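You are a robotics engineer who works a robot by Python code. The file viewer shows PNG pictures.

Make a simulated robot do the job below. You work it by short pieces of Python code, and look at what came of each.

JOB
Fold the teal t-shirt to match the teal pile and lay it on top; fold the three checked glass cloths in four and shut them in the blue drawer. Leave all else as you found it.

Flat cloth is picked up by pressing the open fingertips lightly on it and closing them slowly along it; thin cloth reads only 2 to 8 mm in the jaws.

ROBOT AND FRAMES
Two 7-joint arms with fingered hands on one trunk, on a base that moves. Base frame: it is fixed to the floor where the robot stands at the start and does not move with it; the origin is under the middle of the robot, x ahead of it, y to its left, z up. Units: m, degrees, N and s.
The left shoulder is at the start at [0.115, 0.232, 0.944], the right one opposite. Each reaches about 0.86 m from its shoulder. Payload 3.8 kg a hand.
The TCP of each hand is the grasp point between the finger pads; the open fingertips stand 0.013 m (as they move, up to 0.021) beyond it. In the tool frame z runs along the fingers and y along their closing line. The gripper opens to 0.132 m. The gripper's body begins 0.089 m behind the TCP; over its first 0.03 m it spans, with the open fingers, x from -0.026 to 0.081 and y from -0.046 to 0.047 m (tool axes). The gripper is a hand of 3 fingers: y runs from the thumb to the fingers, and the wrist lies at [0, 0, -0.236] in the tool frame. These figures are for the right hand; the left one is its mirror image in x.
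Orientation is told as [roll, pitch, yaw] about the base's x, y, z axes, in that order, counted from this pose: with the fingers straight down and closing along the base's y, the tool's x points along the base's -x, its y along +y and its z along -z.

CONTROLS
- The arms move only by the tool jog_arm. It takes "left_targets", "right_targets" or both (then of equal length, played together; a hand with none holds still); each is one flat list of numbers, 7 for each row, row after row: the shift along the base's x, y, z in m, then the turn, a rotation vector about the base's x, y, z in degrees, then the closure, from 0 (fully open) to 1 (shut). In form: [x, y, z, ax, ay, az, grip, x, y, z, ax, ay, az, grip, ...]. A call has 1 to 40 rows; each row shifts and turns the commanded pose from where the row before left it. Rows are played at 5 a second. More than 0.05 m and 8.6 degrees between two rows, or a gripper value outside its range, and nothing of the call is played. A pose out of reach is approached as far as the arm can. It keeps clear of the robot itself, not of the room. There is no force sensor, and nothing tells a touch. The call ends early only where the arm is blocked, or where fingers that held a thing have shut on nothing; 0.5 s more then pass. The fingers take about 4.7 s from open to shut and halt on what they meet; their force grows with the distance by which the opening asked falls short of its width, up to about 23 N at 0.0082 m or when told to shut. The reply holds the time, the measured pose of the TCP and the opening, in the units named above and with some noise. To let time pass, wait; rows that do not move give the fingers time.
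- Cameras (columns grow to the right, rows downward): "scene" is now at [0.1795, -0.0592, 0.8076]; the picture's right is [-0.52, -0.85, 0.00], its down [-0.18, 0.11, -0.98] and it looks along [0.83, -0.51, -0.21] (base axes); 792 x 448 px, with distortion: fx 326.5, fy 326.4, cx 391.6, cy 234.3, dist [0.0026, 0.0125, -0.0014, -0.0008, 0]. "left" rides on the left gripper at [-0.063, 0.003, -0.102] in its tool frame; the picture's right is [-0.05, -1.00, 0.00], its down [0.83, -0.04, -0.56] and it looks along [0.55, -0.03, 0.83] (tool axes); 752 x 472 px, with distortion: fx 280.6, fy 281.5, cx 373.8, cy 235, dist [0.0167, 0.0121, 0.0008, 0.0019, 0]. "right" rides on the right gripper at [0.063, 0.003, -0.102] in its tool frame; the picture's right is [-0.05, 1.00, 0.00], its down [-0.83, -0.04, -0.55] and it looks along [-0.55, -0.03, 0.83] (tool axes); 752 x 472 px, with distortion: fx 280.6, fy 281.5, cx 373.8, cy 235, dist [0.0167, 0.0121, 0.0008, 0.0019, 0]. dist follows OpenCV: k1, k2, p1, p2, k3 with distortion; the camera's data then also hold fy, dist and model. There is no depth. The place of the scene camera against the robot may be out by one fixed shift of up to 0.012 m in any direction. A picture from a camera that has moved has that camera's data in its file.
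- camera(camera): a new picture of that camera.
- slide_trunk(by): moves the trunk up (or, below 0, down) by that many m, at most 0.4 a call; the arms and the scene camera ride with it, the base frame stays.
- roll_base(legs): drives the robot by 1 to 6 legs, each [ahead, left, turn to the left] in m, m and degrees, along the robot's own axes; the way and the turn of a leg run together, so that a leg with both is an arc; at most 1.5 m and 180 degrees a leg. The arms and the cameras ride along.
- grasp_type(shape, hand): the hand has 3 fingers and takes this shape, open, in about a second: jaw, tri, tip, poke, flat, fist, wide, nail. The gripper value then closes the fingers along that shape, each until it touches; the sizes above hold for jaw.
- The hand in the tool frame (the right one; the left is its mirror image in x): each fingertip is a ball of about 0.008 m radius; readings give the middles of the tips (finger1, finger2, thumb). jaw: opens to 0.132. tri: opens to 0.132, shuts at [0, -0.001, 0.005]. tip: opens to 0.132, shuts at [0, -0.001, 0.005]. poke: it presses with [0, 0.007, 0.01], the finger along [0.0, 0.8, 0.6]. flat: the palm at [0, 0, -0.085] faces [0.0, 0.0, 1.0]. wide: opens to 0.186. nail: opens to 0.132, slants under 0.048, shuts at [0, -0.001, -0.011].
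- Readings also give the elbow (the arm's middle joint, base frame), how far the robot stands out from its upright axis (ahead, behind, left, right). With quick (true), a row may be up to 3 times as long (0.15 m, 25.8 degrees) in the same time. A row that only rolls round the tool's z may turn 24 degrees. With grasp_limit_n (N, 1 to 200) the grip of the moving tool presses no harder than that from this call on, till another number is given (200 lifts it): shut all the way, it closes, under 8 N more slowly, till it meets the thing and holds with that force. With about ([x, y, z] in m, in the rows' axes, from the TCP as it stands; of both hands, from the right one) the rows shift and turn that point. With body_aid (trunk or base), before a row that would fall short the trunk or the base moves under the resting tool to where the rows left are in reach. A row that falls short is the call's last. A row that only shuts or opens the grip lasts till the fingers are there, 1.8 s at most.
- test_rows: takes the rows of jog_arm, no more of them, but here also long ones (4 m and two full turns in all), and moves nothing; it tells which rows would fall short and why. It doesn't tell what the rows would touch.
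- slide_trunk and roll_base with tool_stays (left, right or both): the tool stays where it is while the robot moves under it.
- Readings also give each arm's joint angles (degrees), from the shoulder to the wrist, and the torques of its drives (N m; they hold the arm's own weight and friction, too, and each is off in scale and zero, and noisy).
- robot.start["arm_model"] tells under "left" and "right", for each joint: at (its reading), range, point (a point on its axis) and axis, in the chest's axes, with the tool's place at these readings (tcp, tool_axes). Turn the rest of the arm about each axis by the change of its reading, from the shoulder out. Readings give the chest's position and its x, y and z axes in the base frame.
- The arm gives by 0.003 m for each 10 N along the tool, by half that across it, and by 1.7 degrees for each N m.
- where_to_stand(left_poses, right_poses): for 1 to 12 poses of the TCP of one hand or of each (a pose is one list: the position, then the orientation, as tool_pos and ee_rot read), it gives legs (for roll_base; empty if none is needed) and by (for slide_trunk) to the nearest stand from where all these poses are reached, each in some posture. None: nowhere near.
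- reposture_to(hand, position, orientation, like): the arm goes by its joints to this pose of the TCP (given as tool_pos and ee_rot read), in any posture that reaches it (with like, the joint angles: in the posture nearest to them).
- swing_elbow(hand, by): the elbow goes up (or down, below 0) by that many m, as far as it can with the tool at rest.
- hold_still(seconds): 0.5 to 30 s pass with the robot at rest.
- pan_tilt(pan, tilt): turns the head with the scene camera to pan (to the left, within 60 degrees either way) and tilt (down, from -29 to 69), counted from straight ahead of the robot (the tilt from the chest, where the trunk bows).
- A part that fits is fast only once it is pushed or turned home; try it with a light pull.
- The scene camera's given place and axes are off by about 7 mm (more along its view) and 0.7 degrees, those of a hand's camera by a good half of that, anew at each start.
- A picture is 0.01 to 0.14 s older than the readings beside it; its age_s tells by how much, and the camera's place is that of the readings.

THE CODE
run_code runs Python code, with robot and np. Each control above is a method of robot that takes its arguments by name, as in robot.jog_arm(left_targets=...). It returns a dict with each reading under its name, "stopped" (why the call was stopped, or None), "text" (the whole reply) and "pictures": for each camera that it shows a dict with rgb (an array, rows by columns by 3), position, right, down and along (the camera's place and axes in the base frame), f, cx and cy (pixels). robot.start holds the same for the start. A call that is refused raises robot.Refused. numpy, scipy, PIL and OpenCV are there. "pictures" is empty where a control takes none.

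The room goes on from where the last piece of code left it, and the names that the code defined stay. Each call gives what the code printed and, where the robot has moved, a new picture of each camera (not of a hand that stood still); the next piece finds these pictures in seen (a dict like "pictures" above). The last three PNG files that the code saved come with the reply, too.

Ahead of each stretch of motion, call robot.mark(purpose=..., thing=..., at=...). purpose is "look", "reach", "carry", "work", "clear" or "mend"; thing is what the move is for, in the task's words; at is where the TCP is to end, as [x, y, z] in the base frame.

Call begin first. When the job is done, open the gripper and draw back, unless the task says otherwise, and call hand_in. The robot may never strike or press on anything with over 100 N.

Request:
begin()

```text
The code runs in /workdir/runs/start0.
clock: 0.0
left_tool_pos: [0.4405, -0.0087, 0.8534]
left_ee_rot: [0.1, 0.1, 0.4]
left_grip_width: 0.132
left_shape: jaw
left_fingertips: [[-0.0122, 0.0743, 0.0058], [0.0123, 0.0738, 0.0054], [0.0005, -0.0749, 0.0037]]
left_joint angles: [140.5, 45.7, -72.3, 103.4, -70.0, 96.5, 1.2]
left_joint torques: [11.06, 3.23, 7.64, -1.84, 0.1, -0.03, -0.03]
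left_elbow: [0.4171, 0.286, 1.046]
right_tool_pos: [0.3409, -0.2742, 0.8924]
right_ee_rot: [-0.6, 0.0, 0.1]
right_grip_width: 0.132
right_shape: jaw
right_fingertips: [[0.012, 0.0738, 0.0047], [-0.0117, 0.0737, 0.0041], [0.0004, -0.075, 0.0035]]
right_joint angles: [154.5, 104.6, -80.8, 134.9, 126.0, -103.0, -23.6]
right_joint torques: [7.22, -2.91, 3.66, -3.2, -0.1, 0.02, 0.13]
right_elbow: [0.205, -0.5259, 1.048]
trunk travel left (down, up): [-0.229, 0.253]
robot x, y, heading: [-0.0019, -0.0004, 0.1]
stands out: [0.53, 0.3, 0.34, 0.59]
chest position: [0.068, -0.0001, 0.9352]
chest axes: [[0.8038, 0.0, -0.5948], [0.0, 1.0, 0.0], [0.5948, 0.0, 0.8038]]
head pan, tilt: [-31.6, 12.2]
at 0 s; pictures: scene, right, left
```

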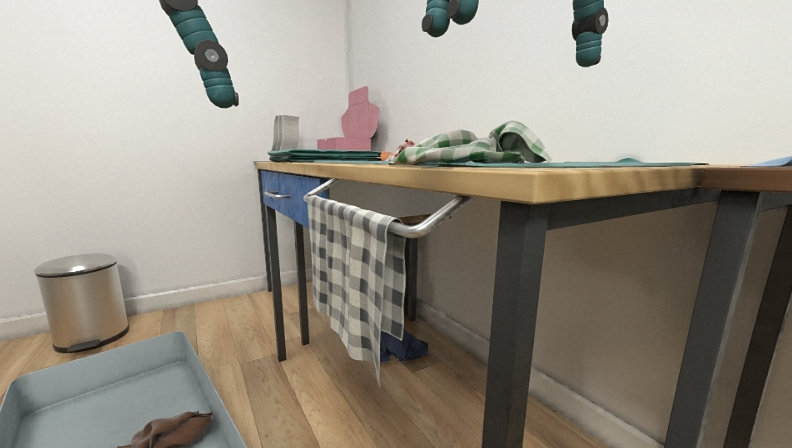

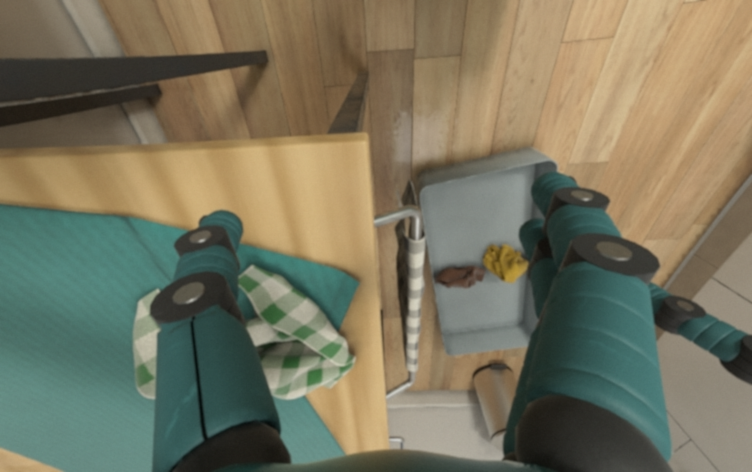

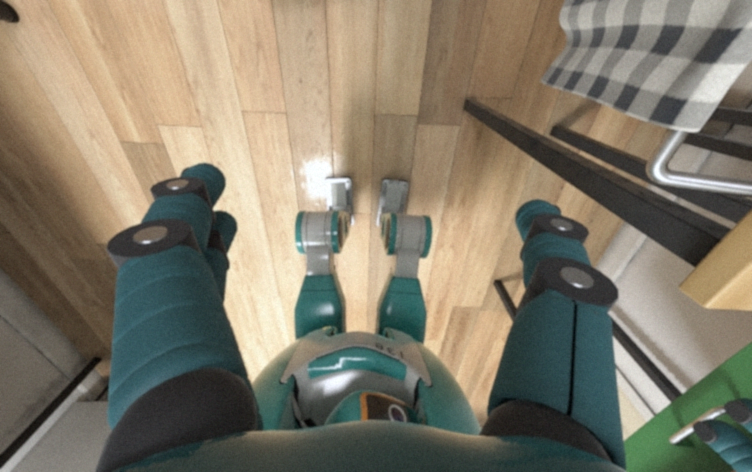

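```python
s=robot.start
for k,v in s.items():
    if k=='pictures':
        for c,p in v.items():
            print(c,{a:(b if a!='rgb' else b.shape) for a,b in p.items()})
    else: print(k,v)
print([m for m in dir(robot) if not m.startswith('_')])
```

```text
stopped None
text clock: 0.0
left_tool_pos: [0.4405, -0.0087, 0.8534]
left_ee_rot: [0.1, 0.1, 0.4]
left_grip_width: 0.132
left_shape: jaw
left_fingertips: [[-0.0122, 0.0743, 0.0058], [0.0123, 0.0738, 0.0054], [0.0005, -0.0749, 0.0037]]
left_joint angles: [140.5, 45.7, -72.3, 103.4, -70.0, 96.5, 1.2]
left_joint torques: [11.06, 3.23, 7.64, -1.84, 0.1, -0.03, -0.03]
left_elbow: [0.4171, 0.286, 1.046]
right_tool_pos: [0.3409, -0.2742, 0.8924]
right_ee_rot: [-0.6, 0.0, 0.1]
right_grip_width: 0.132
right_shape: jaw
right_fingertips: [[0.012, 0.0738, 0.0047], [-0.0117, 0.0737, 0.0041], [0.0004, -0.075, 0.0035]]
right_joint angles: [154.5, 104.6, -80.8, 134.9, 126.0, -103.0, -23.6]
right_joint torques: [7.22, -2.91, 3.66, -3.2, -0.1, 0.02, 0.13]
right_elbow: [0.205, -0.5259, 1.048]
trunk travel left (down, up): [-0.229, 0.253]
robot x, y, heading: [-0.0019, -0.0004, 0.1]
stands out: [0.53, 0.3, 0.34, 0.59]
chest position: [0.068, -0.0001, 0.9352]
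chest axes: [[0.8038, 0.0, -0.5948], [0.0, 1.0, 0.0], [0.5948, 0.0, 0.8038]]
head pan, tilt: [-31.6, 12.2]
clock 0.0
left_tool_pos [0.4405, -0.0087, 0.8534]
left_ee_rot [0.1, 0.1, 0.4]
left_grip_width 0.132
left_shape jaw
left_fingertips [[-0.0122, 0.0743, 0.0058], [0.0123, 0.0738, 0.0054], [0.0005, -0.0749, 0.0037]]
left_joint angles [140.5, 45.7, -72.3, 103.4, -70.0, 96.5, 1.2]
left_joint torques [11.06, 3.23, 7.64, -1.84, 0.1, -0.03, -0.03]
left_elbow [0.4171, 0.286, 1.046]
right_tool_pos [0.3409, -0.2742, 0.8924]
right_ee_rot [-0.6, 0.0, 0.1]
right_grip_width 0.132
right_shape jaw
right_fingertips [[0.012, 0.0738, 0.0047], [-0.0117, 0.0737, 0.0041], [0.0004, -0.075, 0.0035]]
right_joint angles [154.5, 104.6, -80.8, 134.9, 126.0, -103.0, -23.6]
right_joint torques [7.22, -2.91, 3.66, -3.2, -0.1, 0.02, 0.13]
right_elbow [0.205, -0.5259, 1.048]
trunk travel left (down, up) [-0.229, 0.253]
robot x, y, heading [-0.0019, -0.0004, 0.1]
stands out [0.53, 0.3, 0.34, 0.59]
chest position [0.068, -0.0001, 0.9352]
chest axes [[0.8038, 0.0, -0.5948], [0.0, 1.0, 0.0], [0.5948, 0.0, 0.8038]]
head pan, tilt [-31.6, 12.2]
scene {'position': array([ 0.1795, -0.0592,  0.8076]), 'right': array([-0.524 , -0.8517,  0.    ]), 'down': array([-0.1795,  0.1105, -0.9775]), 'along': array([ 0.8326, -0.5122, -0.2108]), 'f': 326.5, 'cx': 391.6, 'cy': 234.3, 'fy': 326.4, 'dist': array([ 0.0026,  0.0125, -0.0014, -0.0008,  0.    ]), 'model': 'radial', 'age_s': 0.026, 'rgb': (448, 792, 3)}
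right {'position': array([ 0.2777, -0.27  ,  0.9954]), 'right': array([ 0.05  ,  0.9987, -0.0099]), 'down': array([ 0.8315, -0.0361,  0.5544]), 'along': array([ 0.5533, -0.0361, -0.8322]), 'f': 280.6, 'cx': 373.8, 'cy': 235.0, 'fy': 281.5, 'dist': array([0.0167, 0.0121, 0.0008, 0.0019, 0.    ]), 'model': 'radial', 'age_s': 0.035, 'rgb': (472, 752, 3)}
left {'position': array([ 0.5048, -0.0062,  0.9549]), 'right': array([ 0.0584, -0.9983, -0.0024]), 'down': array([-0.8284, -0.0499,  0.558 ]), 'along': array([-0.5572, -0.0306, -0.8298]), 'f': 280.6, 'cx': 373.8, 'cy': 235.0, 'fy': 281.5, 'dist': array([0.0167, 0.0121, 0.0008, 0.0019, 0.    ]), 'model': 'radial', 'age_s': 0.03, 'rgb': (472, 752, 3)}
arm_model {'left': {'at': [140.51, 45.67, -72.27, 103.4, -70.04, 96.47, 1.18], 'range': [[-66.0, 170.0], [-23.0, 147.0], [-147.0, 147.0], [2.0, 144.0], [-164.0, 164.0], [-115.0, 115.0], [-172.0, 172.0]], 'point': [[0.02, 0.1739, 0.0], [0.033, 0.2322, 0.0345], [0.087, 0.2569, 0.1108], [0.2148, 0.286, 0.297], [0.2239, 0.1922, 0.3293], [0.2082, -0.0089, 0.346], [0.2408, -0.0089, 0.3017]], 'axis': [[0.0, -0.9553, -0.2955], [-0.7718, -0.1879, 0.6075], [-0.5589, -0.255, -0.789], [0.8275, -0.1098, -0.5507], [0.0772, 0.9936, -0.0821], [0.8052, -0.0136, 0.5928], [-0.5929, -0.0009, 0.8053]], 'slides': [False, False, False, False, False, False, False], 'tcp': [0.3484, -0.0087, 0.1556], 'tool_axes': [[-0.8052, -0.007, -0.5929], [-0.0061, 1.0, -0.0034], [0.5929, 0.0009, -0.8053]]}, 'right': {'at': [154.53, 104.56, -80.8, 134.85, 125.98, -102.99, -23.63], 'range': [[-66.0, 170.0], [-23.0, 147.0], [-147.0, 147.0], [2.0, 144.0], [-164.0, 164.0], [-115.0, 115.0], [-172.0, 172.0]], 'point': [[0.02, -0.1739, 0.0], [0.0288, -0.2314, 0.0371], [0.0307, -0.3226, 0.0695], [0.0434, -0.5255, 0.1717], [0.0672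, -0.4531, 0.236], [0.1045, -0.2718, 0.3178], [0.1372, -0.2724, 0.2736]], 'axis': [[0.0, -0.9553, 0.2955], [0.9028, -0.1271, -0.4109], [0.0197, -0.9421, 0.3347], [-0.9599, 0.0758, 0.27], [0.1844, 0.896, 0.404], [0.7349, -0.3986, 0.5487], [0.5945, -0.0107, -0.804]], 'slides': [False, False, False, False, False, False, False], 'tcp': [0.245, -0.2743, 0.1277], 'tool_axes': [[-0.8041, -0.0023, -0.5945], [0.0045, 1.0, -0.01], [0.5945, -0.0107, -0.804]]}}
['Refused', 'start']
at 0 s; pictures: none, as the robot has not moved
```

```python
import cv2, numpy as np
from PIL import Image
from scipy.spatial.transform import Rotation as Rot
np.set_printoptions(precision=4,suppress=True,linewidth=160)
def K_(p): return np.array([[p['f'],0,p['cx']],[0,p['fy'],p['cy']],[0,0,1.]])
def Rc(p): return np.array([p['right'],p['down'],p['along']])
def ray(p,u,v):
    n=cv2.undistortPoints(np.array([[[u,v]]],float),K_(p),np.array(p['dist'],float))[0,0]
    d=Rc(p).T@np.array([n[0],n[1],1.]); return d/np.linalg.norm(d)
def onz(p,u,v,z):
    d=ray(p,u,v); o=np.array(p['position']); return o+d*(z-o[2])/d[2]
def proj(p,X):
    X=np.atleast_2d(np.array(X,float)); Xc=(X-np.array(p['position']))@Rc(p).T
    uv,_=cv2.projectPoints(Xc,np.zeros(3),np.zeros(3),K_(p),np.array(p['dist'],float))
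    return uv[:,0]
def tri(obs):
    A=np.zeros((3,3));b=np.zeros(3)
    for p,u,v in obs:
        d=ray(p,u,v);M=np.eye(3)-np.outer(d,d);A+=M;b+=M@np.array(p['position'])
    X=np.linalg.solve(A,b)
    return X,[np.round(proj(p,X)[0]-[u,v],1) for p,u,v in obs]
def zoom(p,box=None,s=2,name='z.png',grid=0):
    im=p['rgb'] if isinstance(p,dict) else p
    if box is None: box=(0,0,im.shape[1],im.shape[0])
    x0,y0,x1,y1=box
    c=cv2.resize(np.ascontiguousarray(im[y0:y1,x0:x1]),None,fx=s,fy=s,interpolation=cv2.INTER_CUBIC)
    if grid:
        for x in range((x0//grid+1)*grid,x1,grid):
            X=int((x-x0+.5)*s);cv2.line(c,(X,0),(X,8),(255,0,0),1);cv2.putText(c,str(x),(X-12,20),0,.4,(255,0,0),1)
        for y in range((y0//grid+1)*grid,y1,grid):
            Y=int((y-y0+.5)*s);cv2.line(c,(0,Y),(8,Y),(255,0,0),1);cv2.putText(c,str(y),(10,Y+4),0,.4,(255,0,0),1)
    Image.fromarray(c).save(name)
P0=robot.start['pictures']
zoom(P0['scene'],(230,60,792,260),3,'a.png',20)
zoom(P0['right'],None,2,'b.png',50)
```

```text
at 0 s; pictures: a.png, b.png
```

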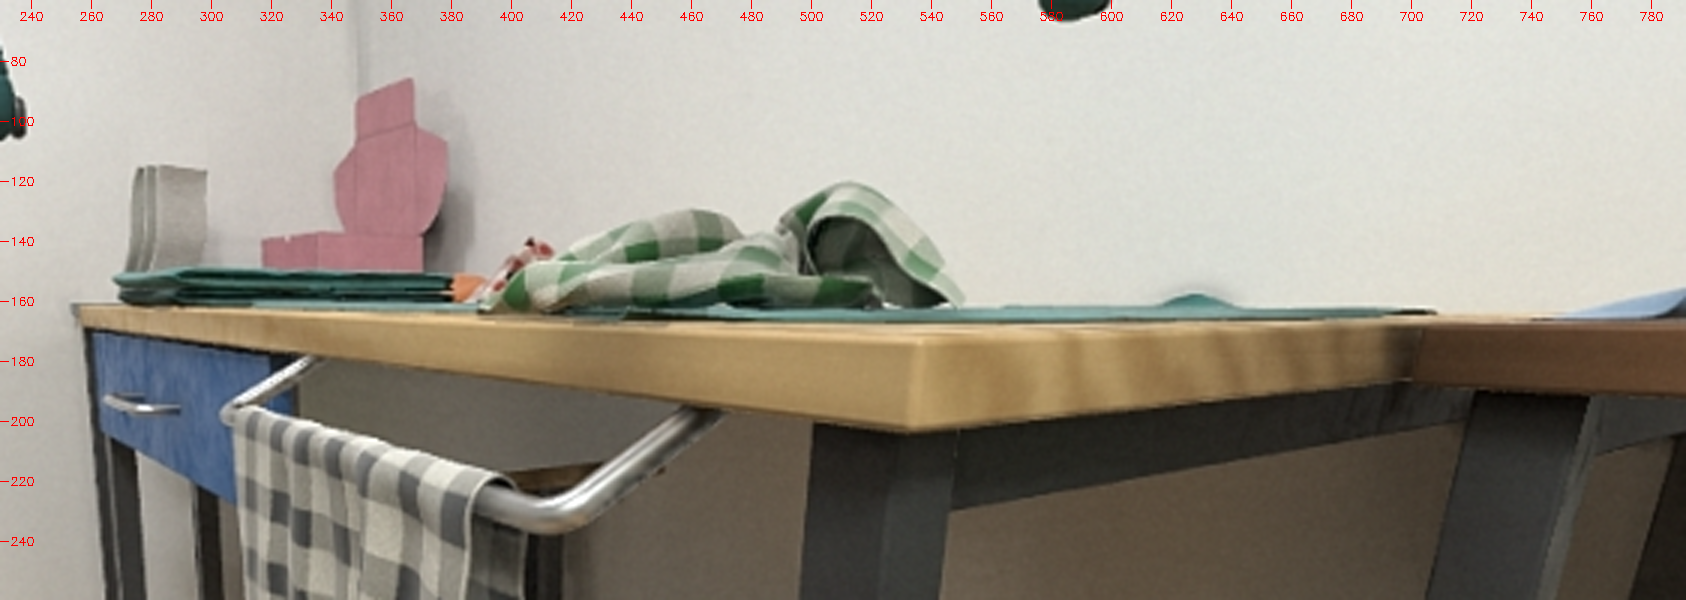

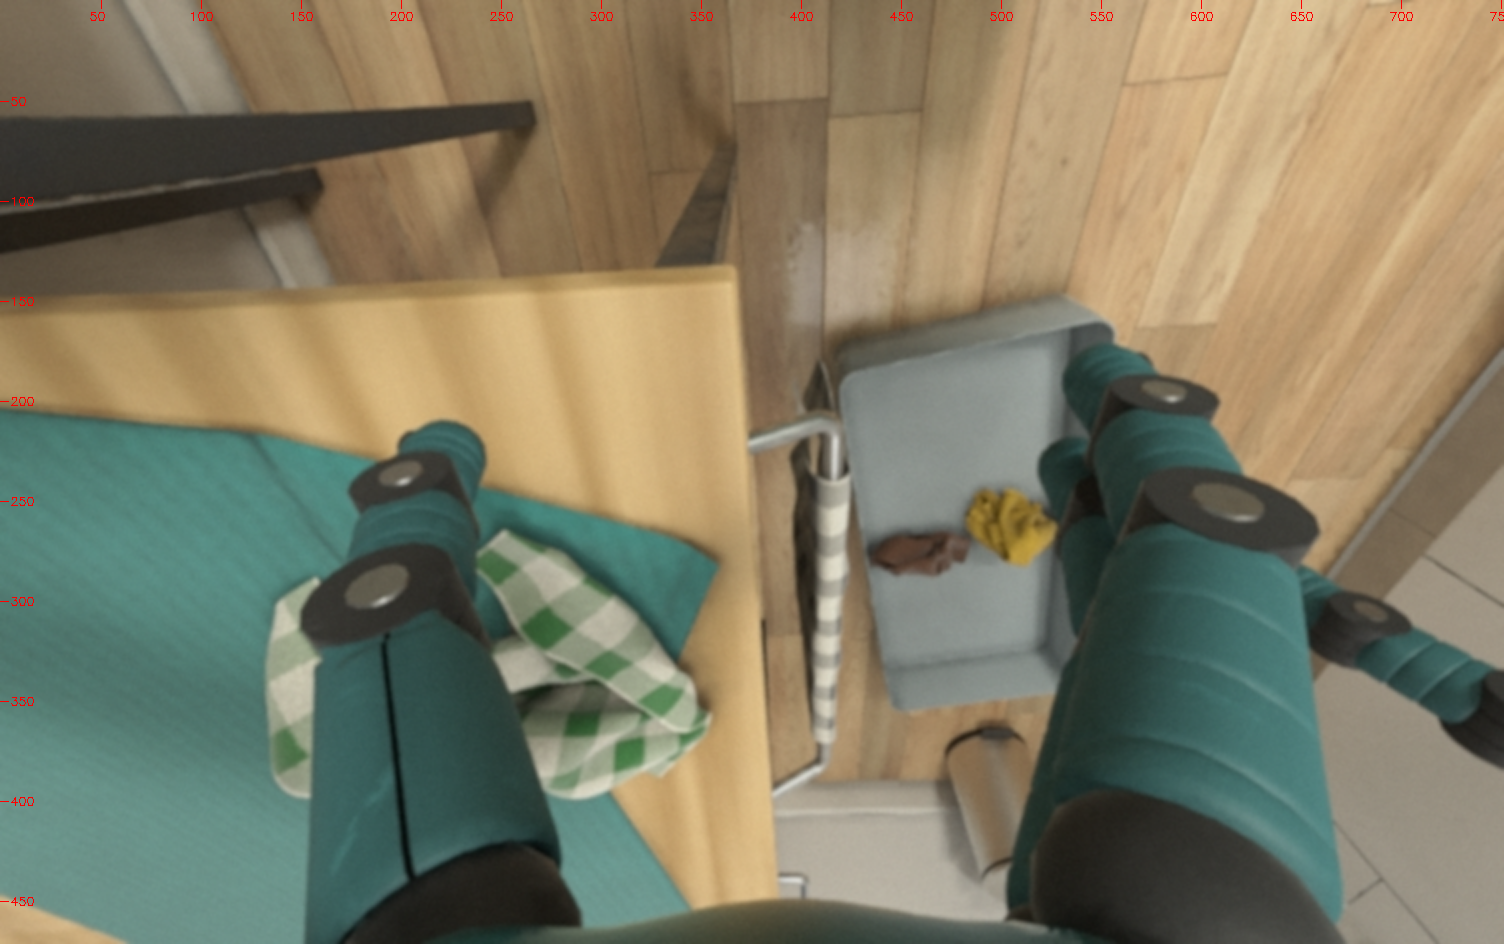

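```python
robot.mark(purpose="look",thing="the table with the t-shirt and the cloths",at=[0.34,-0.27,1.14])
r=robot.slide_trunk(by=0.25); print(r['text'])
r=robot.pan_tilt(pan=-40,tilt=22); print(r['text'])
```

```text
clock: 3.8
left_tool_pos: [0.4411, -0.008, 1.1009]
left_ee_rot: [0.1, 0.5, 0.3]
left_grip_width: 0.132
left_shape: jaw
left_fingertips: [[-0.0122, 0.0743, 0.0058], [0.0123, 0.0738, 0.0054], [0.0005, -0.0749, 0.0037]]
left_joint angles: [107.7, 33.8, -67.8, 84.0, -76.5, 99.6, -14.6]
left_joint torques: [12.6, 5.43, 7.54, -1.1, 0.06, 0.06, 0.03]
left_elbow: [0.3388, 0.2669, 1.2822]
right_tool_pos: [0.3422, -0.2743, 1.1407]
right_ee_rot: [-0.8, 0.2, 0.2]
right_grip_width: 0.132
right_shape: jaw
right_fingertips: [[0.012, 0.0738, 0.0047], [-0.0117, 0.0737, 0.0041], [0.0004, -0.075, 0.0035]]
right_joint angles: [90.3, 84.3, -48.7, 119.2, 115.2, -107.4, -28.5]
right_joint torques: [12.79, 3.37, 4.93, -1.7, -0.16, -0.07, 0.17]
right_elbow: [0.1859, -0.5059, 1.28]
trunk travel left (down, up): [-0.479, 0.003]
robot x, y, heading: [-0.0018, -0.0004, 0.1]
stands out: [0.53, 0.28, 0.33, 0.57]
chest position: [-0.015, -0.0001, 1.1816]
chest axes: [[0.991, 0.0001, -0.1342], [-0.0001, 1.0, 0.0], [0.1342, 0.0, 0.991]]
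head pan, tilt: [-31.6, 12.2]
clock: 4.9
left_tool_pos: [0.4405, -0.0082, 1.1028]
left_ee_rot: [0.1, 0.4, 0.3]
left_grip_width: 0.132
left_shape: jaw
left_fingertips: [[-0.0122, 0.0743, 0.0058], [0.0123, 0.0738, 0.0054], [0.0005, -0.0749, 0.0037]]
left_joint angles: [107.8, 33.9, -67.7, 84.1, -76.5, 99.6, -14.6]
left_joint torques: [12.49, 6.03, 7.55, -0.96, -0.05, 0.03, 0.06]
left_elbow: [0.3391, 0.2671, 1.2831]
right_tool_pos: [0.3414, -0.2742, 1.1416]
right_ee_rot: [-0.8, 0.1, 0.2]
right_grip_width: 0.132
right_shape: jaw
right_fingertips: [[0.012, 0.0738, 0.0047], [-0.0117, 0.0737, 0.0041], [0.0004, -0.075, 0.0035]]
right_joint angles: [90.4, 84.4, -48.7, 119.3, 115.3, -107.4, -28.4]
right_joint torques: [12.84, 3.8, 4.47, -1.84, -0.12, 0.0, 0.1]
right_elbow: [0.185, -0.506, 1.2799]
trunk travel left (down, up): [-0.479, 0.003]
robot x, y, heading: [-0.0019, -0.0004, 0.1]
stands out: [0.53, 0.28, 0.33, 0.57]
chest position: [-0.0155, -0.0001, 1.1816]
chest axes: [[0.991, 0.0, -0.1337], [0.0, 1.0, 0.0], [0.1337, 0.0, 0.991]]
head pan, tilt: [-40.0, 21.9]
at 5 s; pictures: scene, right, left
```

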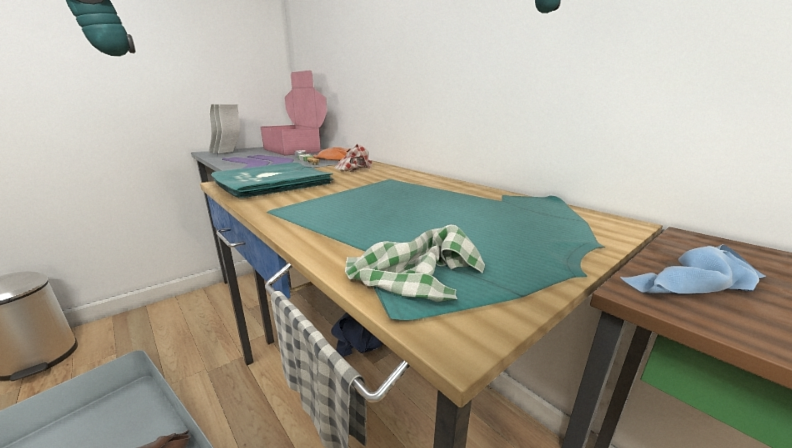

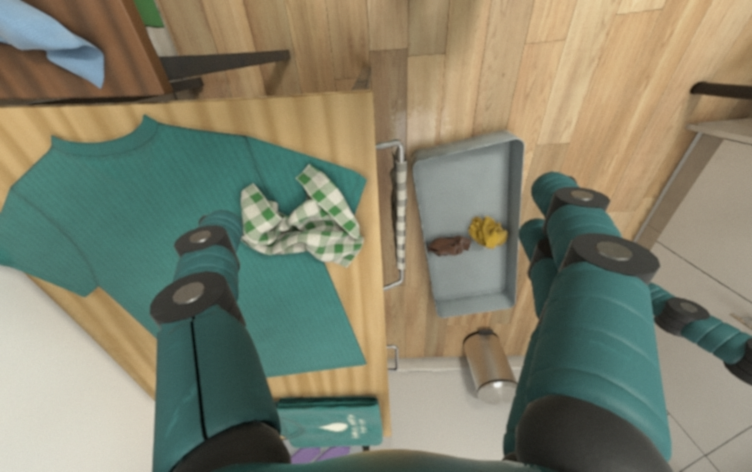

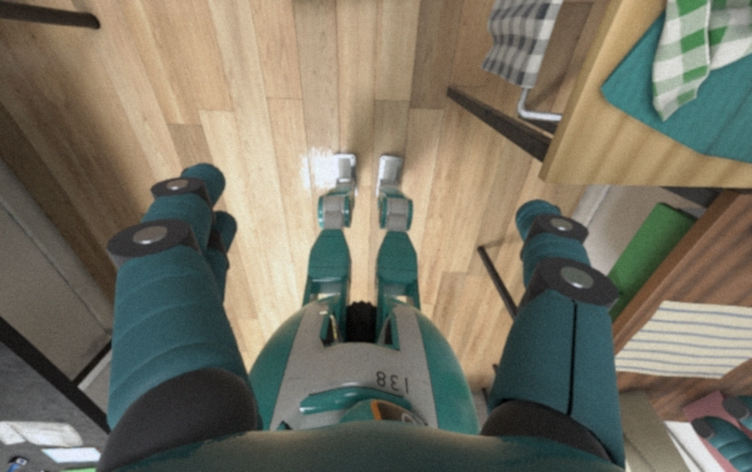

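```python
P1=dict(seen)
for c,p in P1.items(): print(c,p['position'],p['right'],p['down'],p['along'])
zoom(P1['scene'],(180,60,500,260),5,'a.png',20)
zoom(P1['scene'],(330,160,792,420),3,'b.png',20)
zoom(P1['right'],(0,0,560,472),3,'c.png',20)
```

```text
scene [ 0.1937 -0.0716  1.0704] [-0.6422 -0.7665  0.    ] [-0.2861  0.2397 -0.9278] [ 0.7112 -0.5958 -0.3732]
right [ 0.2782 -0.2696  1.2447] [ 0.0498  0.9987 -0.0132] [ 0.8319 -0.0342  0.5539] [ 0.5527 -0.0385 -0.8325]
left [ 0.505  -0.0055  1.2039] [ 0.0572 -0.9983 -0.0027] [-0.8263 -0.0488  0.5612] [-0.5603 -0.0299 -0.8278]
at 5 s; pictures: a.png, b.png, c.png
```

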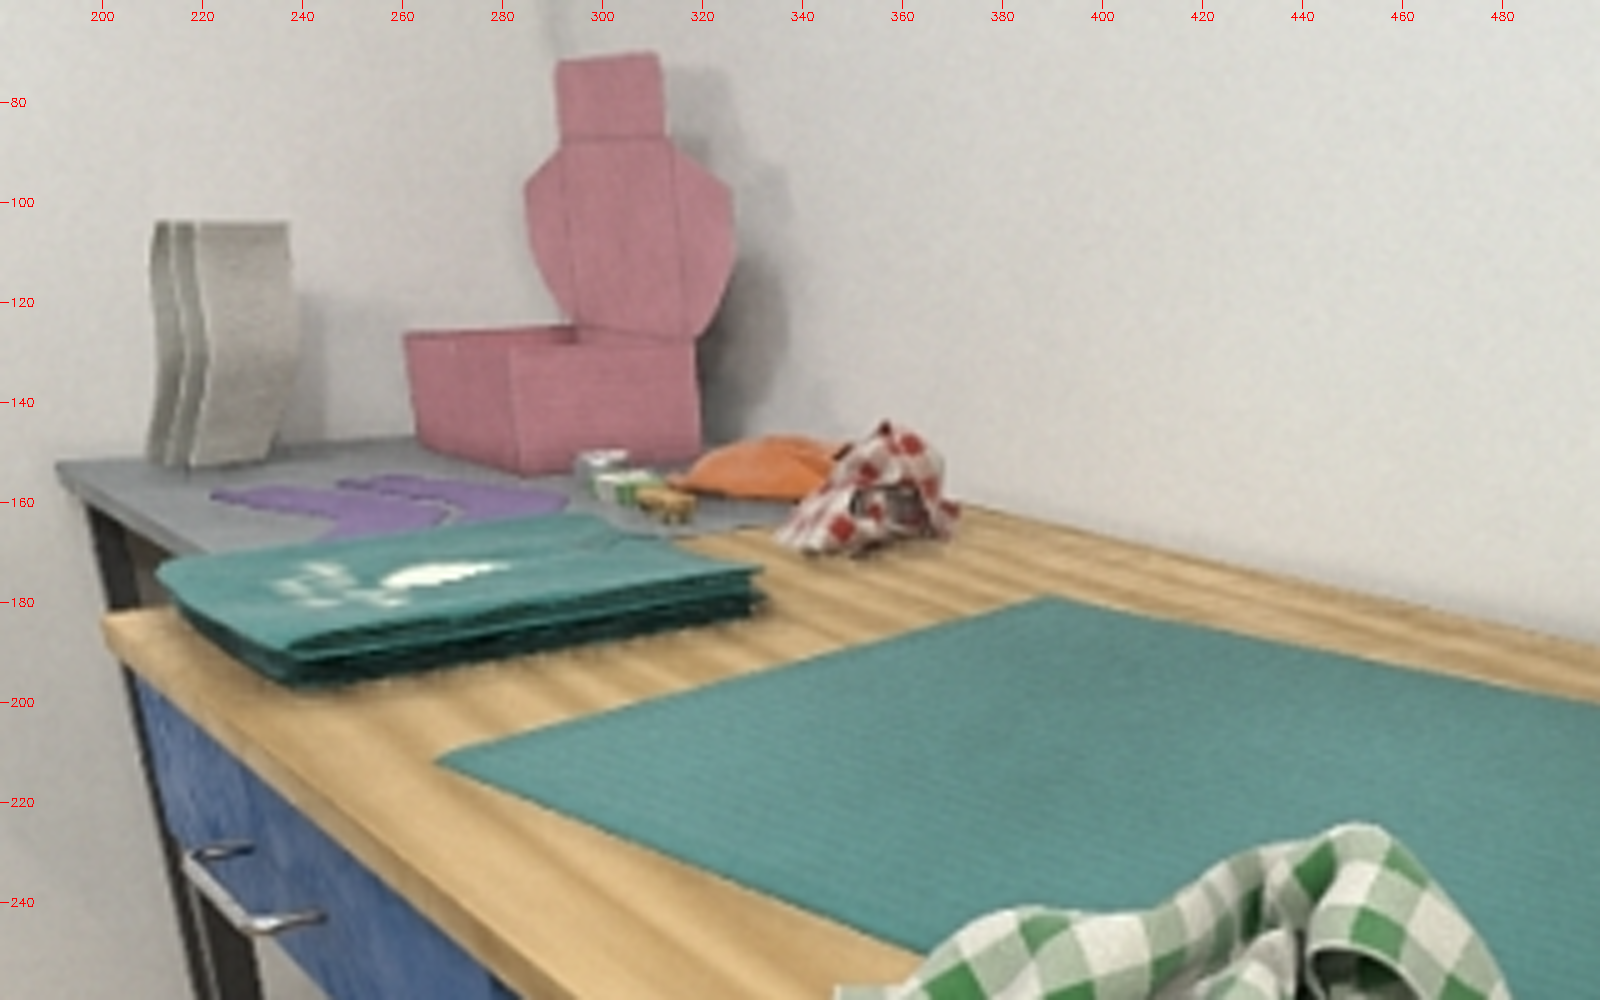

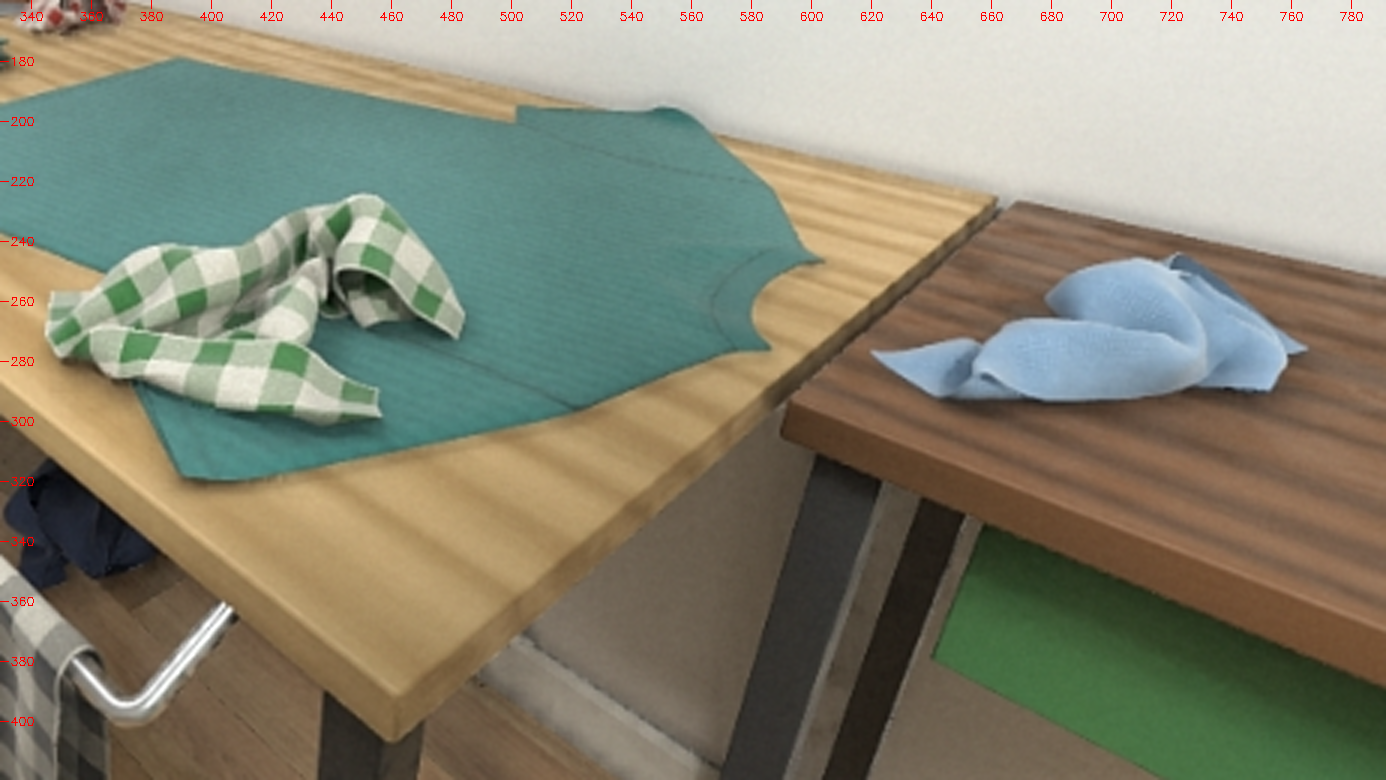

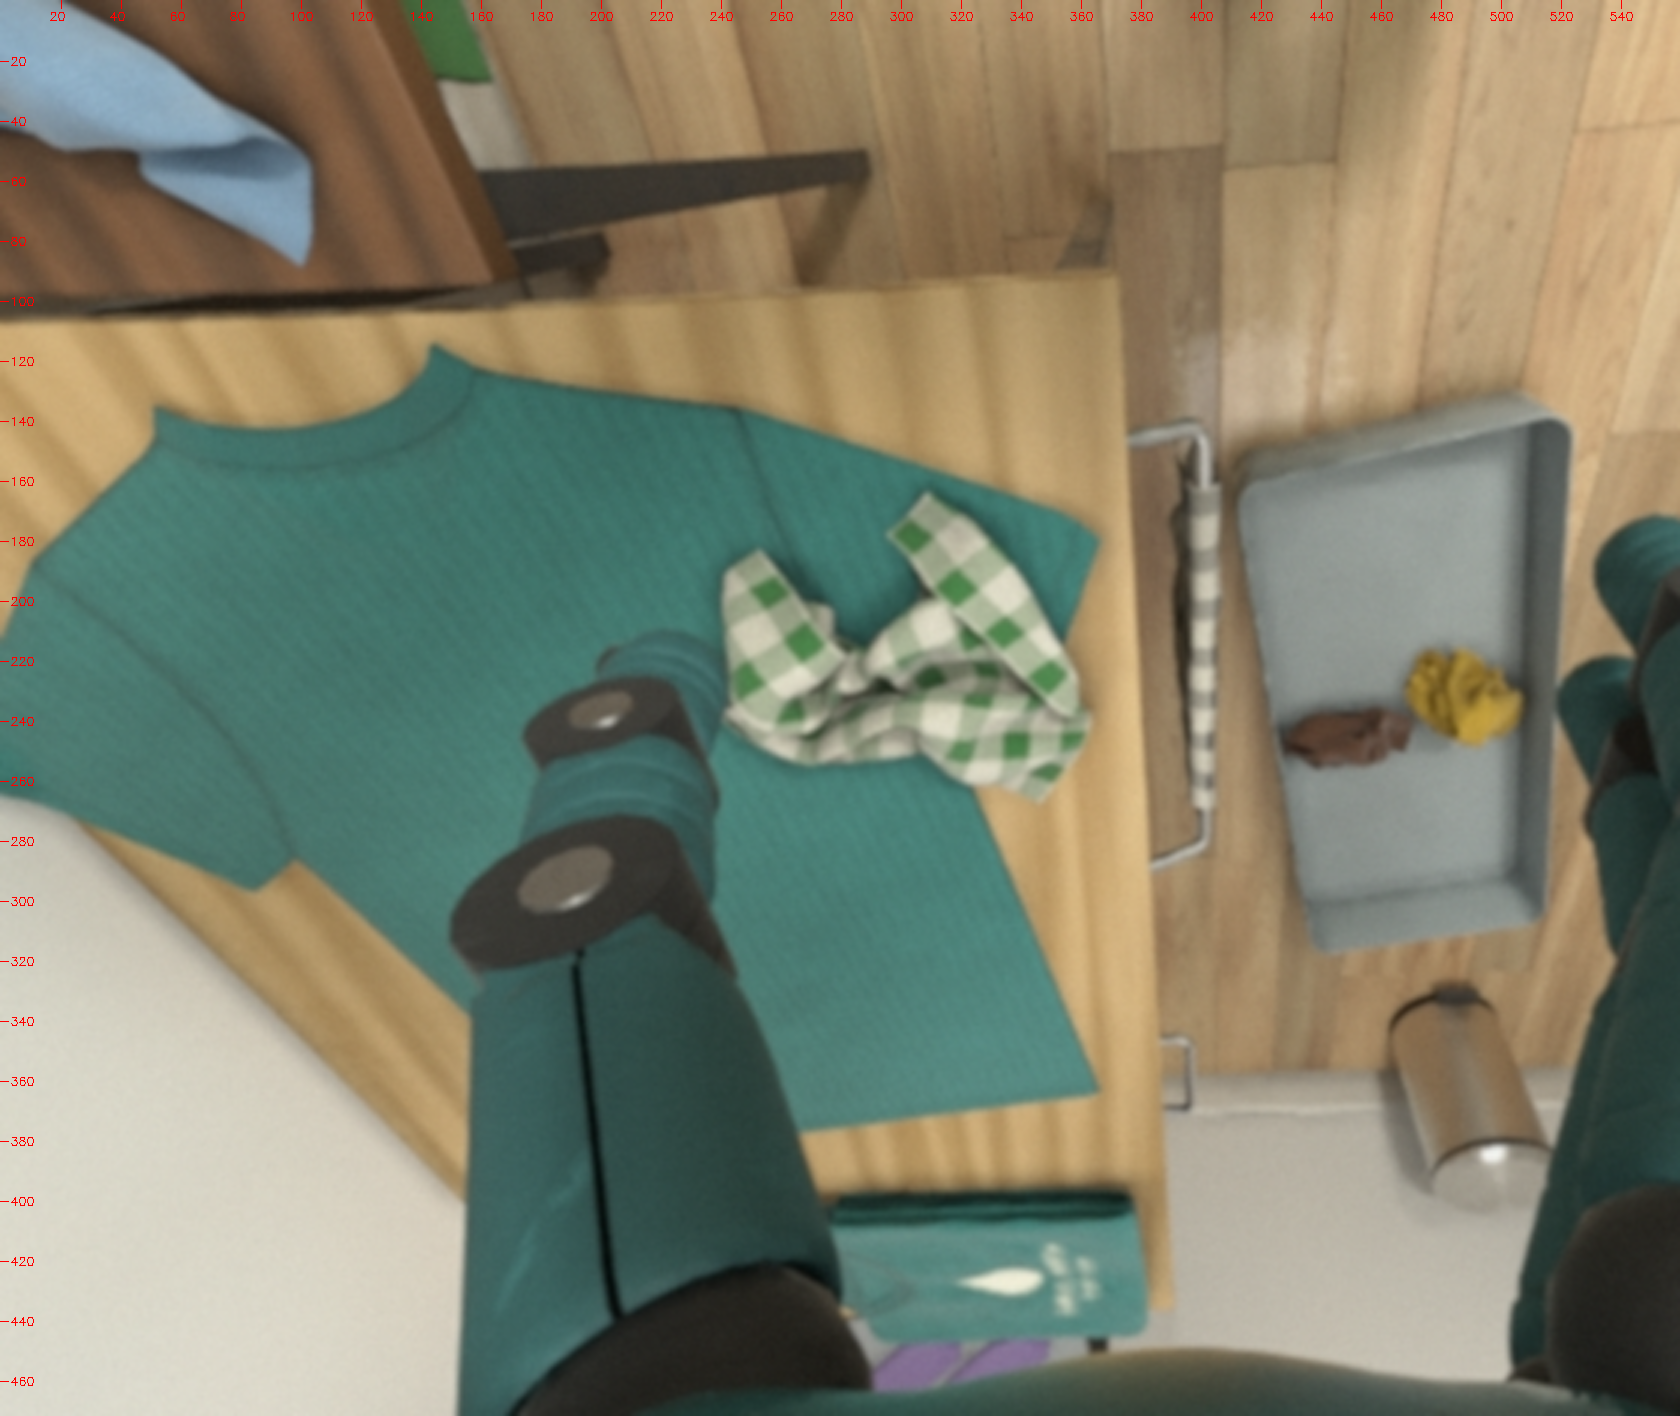

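```python
S1,R1,R0,S0,L1,L0=P1['scene'],P1['right'],P0['right'],P0['scene'],P1['left'],P0['left']
print('sleeve tip',tri([(S1,391,319),(R1,365.5,179),(R0,358.5,283),(L1,601,90)]))
print('hem near',tri([(S1,267,212),(R1,365.5,364)]))
print('collar',tri([(S1,586,276),(R1,144,114)]))
print('collar2',tri([(S1,604,246.5),(R1,51,135)]))
print('corner',tri([(S1,462,392),(R1,370,92),(R0,366,139),(S0,533,173)]))
print('far corner',tri([(S1,201,184),(R1,390,436)]))
def top(p,z,x0,x1,y0,y1,res=0.001,name=None,grid=0.1,view='x'):
    # view 'x': picture up = +x, left = +y ; view 'y': picture up = -y, left = +x
    if view=='x':
        xs=np.arange(x1,x0,-res); ys=np.arange(y1,y0,-res); X,Y=np.meshgrid(xs,ys,indexing='ij')
    else:
        ys=np.arange(y0,y1,res); xs=np.arange(x1,x0,-res); Y,X=np.meshgrid(ys,xs,indexing='ij')
    W=np.stack([X,Y,np.full_like(X,z)],-1)-np.array(p['position'])
    C=W@Rc(p).T; zc=C[...,2]; ok=zc>0.02; zc=np.where(ok,zc,1)
    a=C[...,0]/zc;b=C[...,1]/zc;r2=a*a+b*b;k1,k2,p1,p2,k3=p['dist']
    ok&=r2<4
    f=1+k1*r2+k2*r2*r2
    u=(a*f+2*p1*a*b+p2*(r2+2*a*a))*p['f']+p['cx']; v=(b*f+p1*(r2+2*b*b)+2*p2*a*b)*p['fy']+p['cy']
    u=np.where(ok,u,-9);v=np.where(ok,v,-9)
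    im=cv2.remap(np.ascontiguousarray(p['rgb']),u.astype(np.float32),v.astype(np.float32),cv2.INTER_CUBIC)
    if grid:
        ov=im.copy()
        gx=np.arange(np.ceil(x0/grid),np.floor(x1/grid)+1)*grid; gy=np.arange(np.ceil(y0/grid),np.floor(y1/grid)+1)*grid
        H,Wd=im.shape[:2]
        for x in gx:
            i=int(round((x1-x)/res))
            if view=='x': cv2.line(ov,(0,i),(Wd,i),(255,255,0),1); cv2.putText(im,'%.2f'%x,(2,i-2),0,.45,(255,0,0),1); cv2.putText(ov,'%.2f'%x,(2,i-2),0,.45,(255,0,0),1)
            else: cv2.line(ov,(i,0),(i,H),(255,255,0),1); cv2.putText(im,'%.2f'%x,(i+2,12),0,.45,(255,0,0),1); cv2.putText(ov,'%.2f'%x,(i+2,12),0,.45,(255,0,0),1)
        for y in gy:
            if view=='x':
                j=int(round((y1-y)/res)); cv2.line(ov,(j,0),(j,H),(255,255,0),1); cv2.putText(im,'%.2f'%y,(j+2,12),0,.45,(255,0,0),1); cv2.putText(ov,'%.2f'%y,(j+2,12),0,.45,(255,0,0),1)
            else:
                j=int(round((y-y0)/res)); cv2.line(ov,(0,j),(Wd,j),(255,255,0),1); cv2.putText(im,'%.2f'%y,(2,j-2),0,.45,(255,0,0),1); cv2.putText(ov,'%.2f'%y,(2,j-2),0,.45,(255,0,0),1)
        im=cv2.addWeighted(im,.65,ov,.35,0)
    if name: Image.fromarray(im).save(name)
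    return im
```

```text
sleeve tip (array([ 0.4653, -0.2975,  0.7999]), [array([-0.4,  5.9]), array([0.8, 2.8]), array([-1.7,  3.2]), array([2. , 3.2])])
hem near (array([ 0.9615, -0.3276,  0.823 ]), [array([1.9, 0.9]), array([1.3, 1.4])])
collar (array([ 0.3457, -0.6083,  0.8122]), [array([1.2, 0.2]), array([1.1, 1.2])])
collar2 (array([ 0.3704, -0.7538,  0.8139]), [array([0.9, 0.1]), array([1.2, 1. ])])
corner (array([ 0.3324, -0.281 ,  0.8015]), [array([1.5, 3.2]), array([2. , 1.5]), array([-1.3,  5.6]), array([ 5.3, -0.8])])
far corner (array([ 1.3722, -0.2715,  0.8247]), [array([1.9, 1.1]), array([1.4, 1.5])])
at 5 s; pictures: none, as the robot has not moved
```

```python
ZT=0.797
top(R1,ZT,0.1,1.7,-1.15,-0.1,0.0012,'a.png',view='y')
top(S1,ZT,0.1,1.9,-1.15,-0.1,0.0012,'b.png',view='y')
a=top(R1,0,-0.4,2.3,-1.2,1.2,0.003,grid=0.2);b=top(L1,0,-0.4,2.3,-1.2,1.2,0.003,grid=0.2)
Image.fromarray(np.hstack([a,b])).save('c.png')
```

```text
at 5 s; pictures: a.png, b.png, c.png
```

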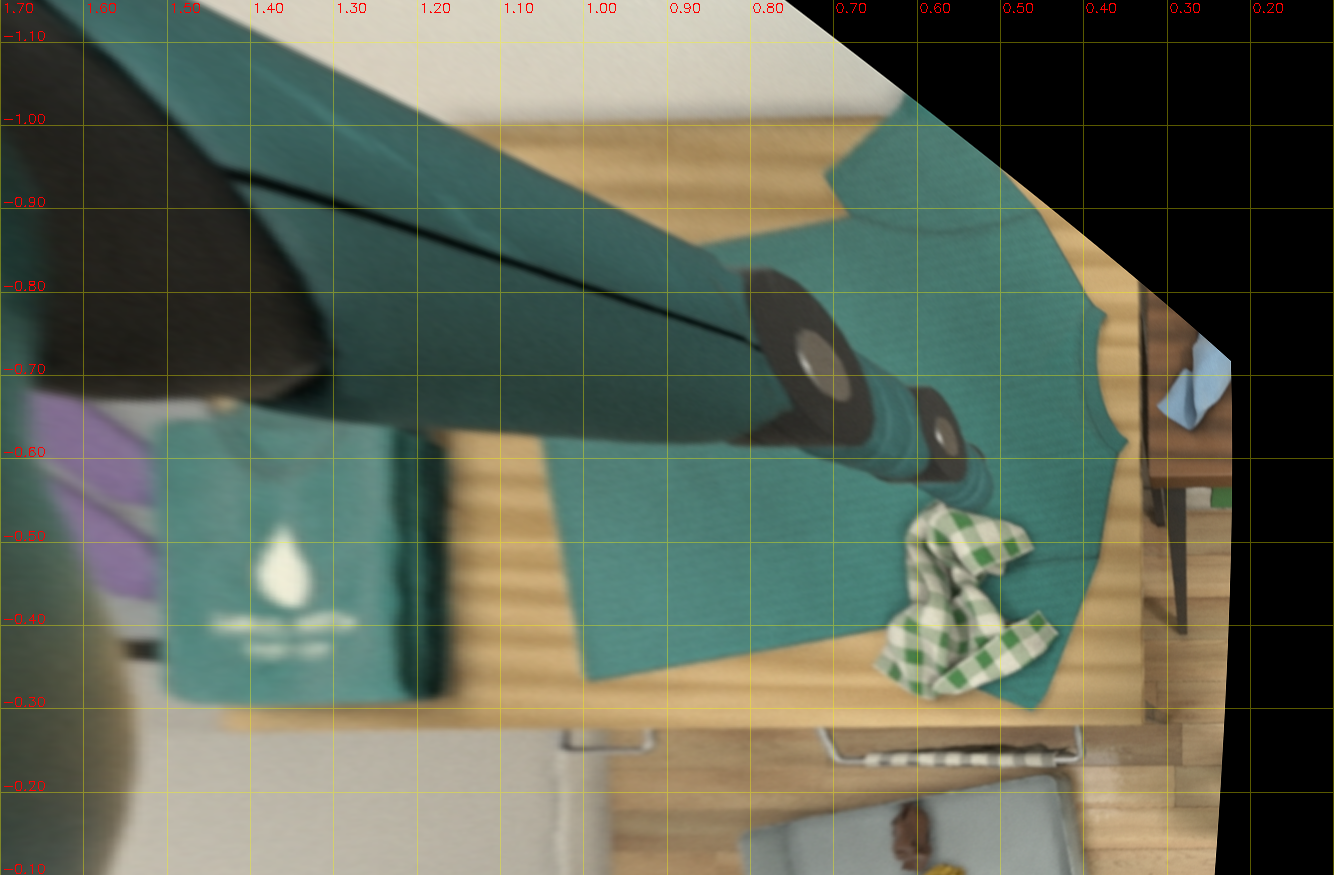

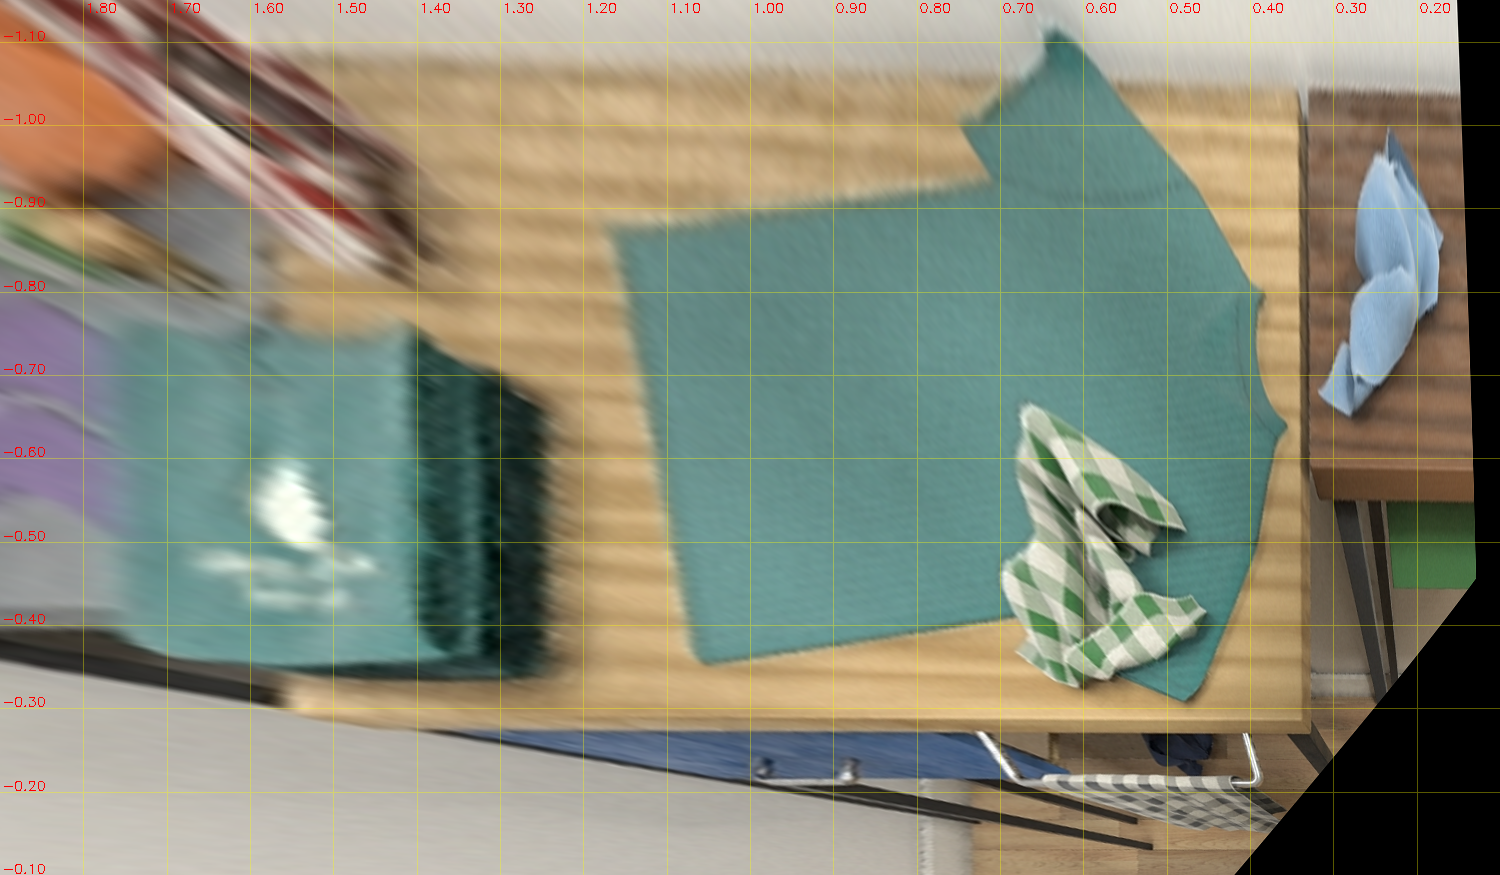

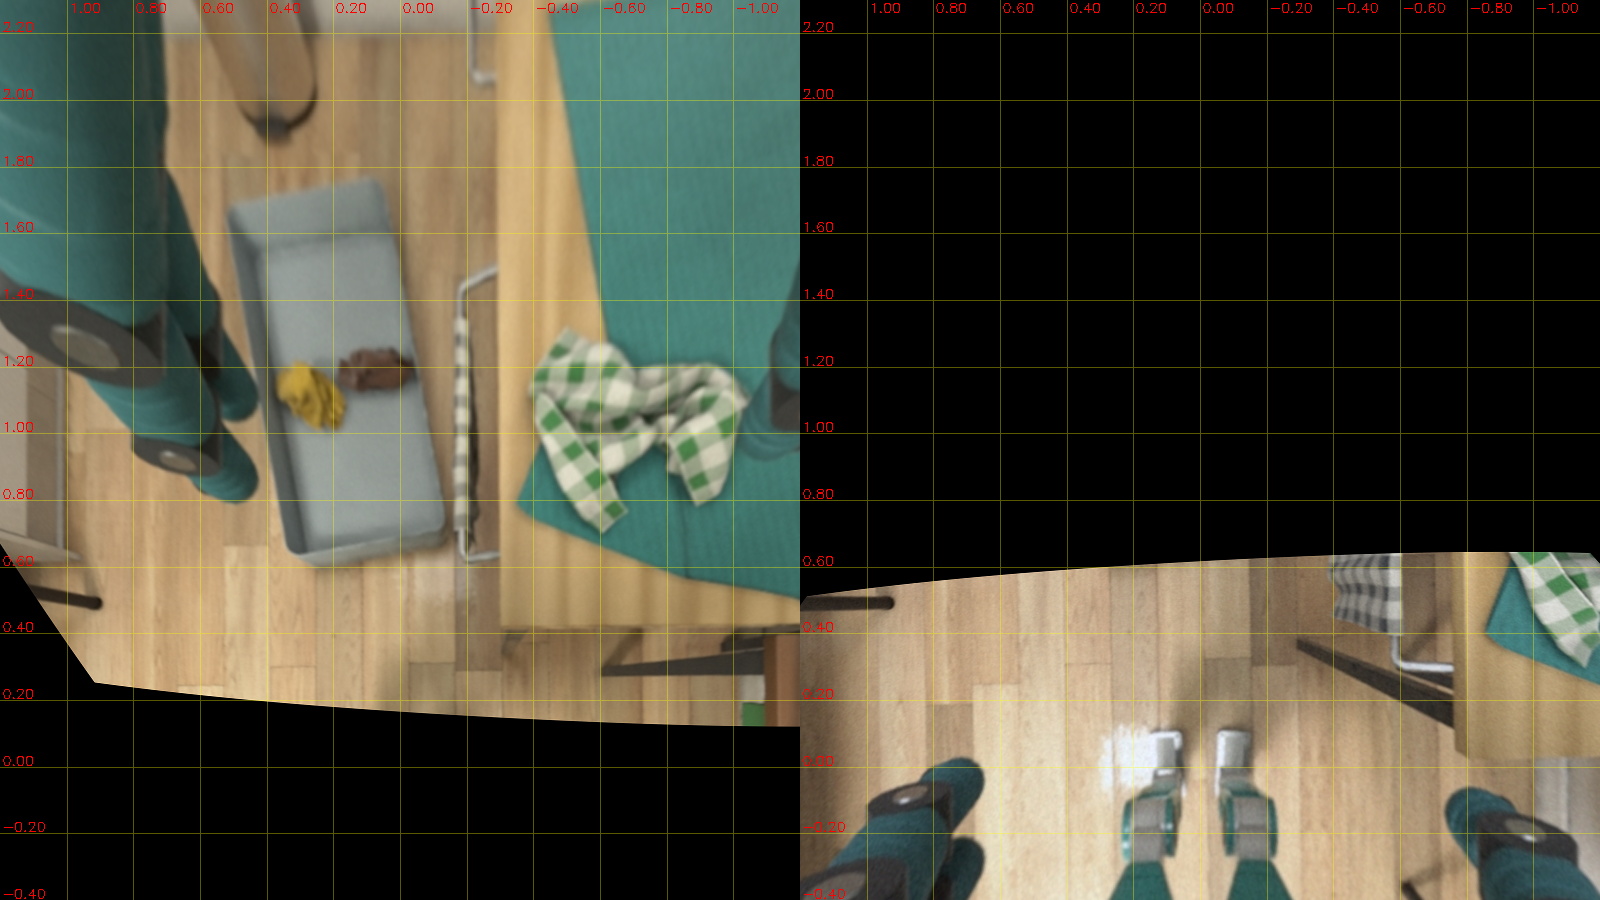

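```python
zoom(S0,(0,240,460,448),3,'a.png',20)
zoom(S1,(0,250,460,448),3,'b.png',20)
zoom(R0,(380,120,600,460),4,'c.png',20)
print('tub far right top',tri([(S0,181,332),(S1,139,351),(R1,440,317),(R0,450,355)]))
print('tub near right top',tri([(R1,414,165),(R0,421,188)]))
print('tub near left top',tri([(R1,522,141),(R0,555,163)]))
print('brown',tri([(R1,469,242),(R0,483,272),(S0,210,415),(S1,188,434)]))
```

```text
tub far right top (array([1.5226, 0.021 , 0.2023]), [array([ 0.3, -0.1]), array([1.7, 4.3]), array([ 0.6, -0. ]), array([0.1, 3.9])])
tub near right top (array([ 0.7204, -0.1273,  0.0269]), [array([ 0.3, -0.1]), array([-0.4,  0.1])])
tub near left top (array([0.6101, 0.2709, 0.1266]), [array([-0. ,  0.1]), array([ 0.1, -0.1])])
brown (array([ 0.8106, -0.0237,  0.4191]), [array([-13.2, -13.6]), array([-6.6,  5.4]), array([-19.7, -30.3]), array([-15.5,  21.9])])
at 5 s; pictures: a.png, b.png, c.png
```

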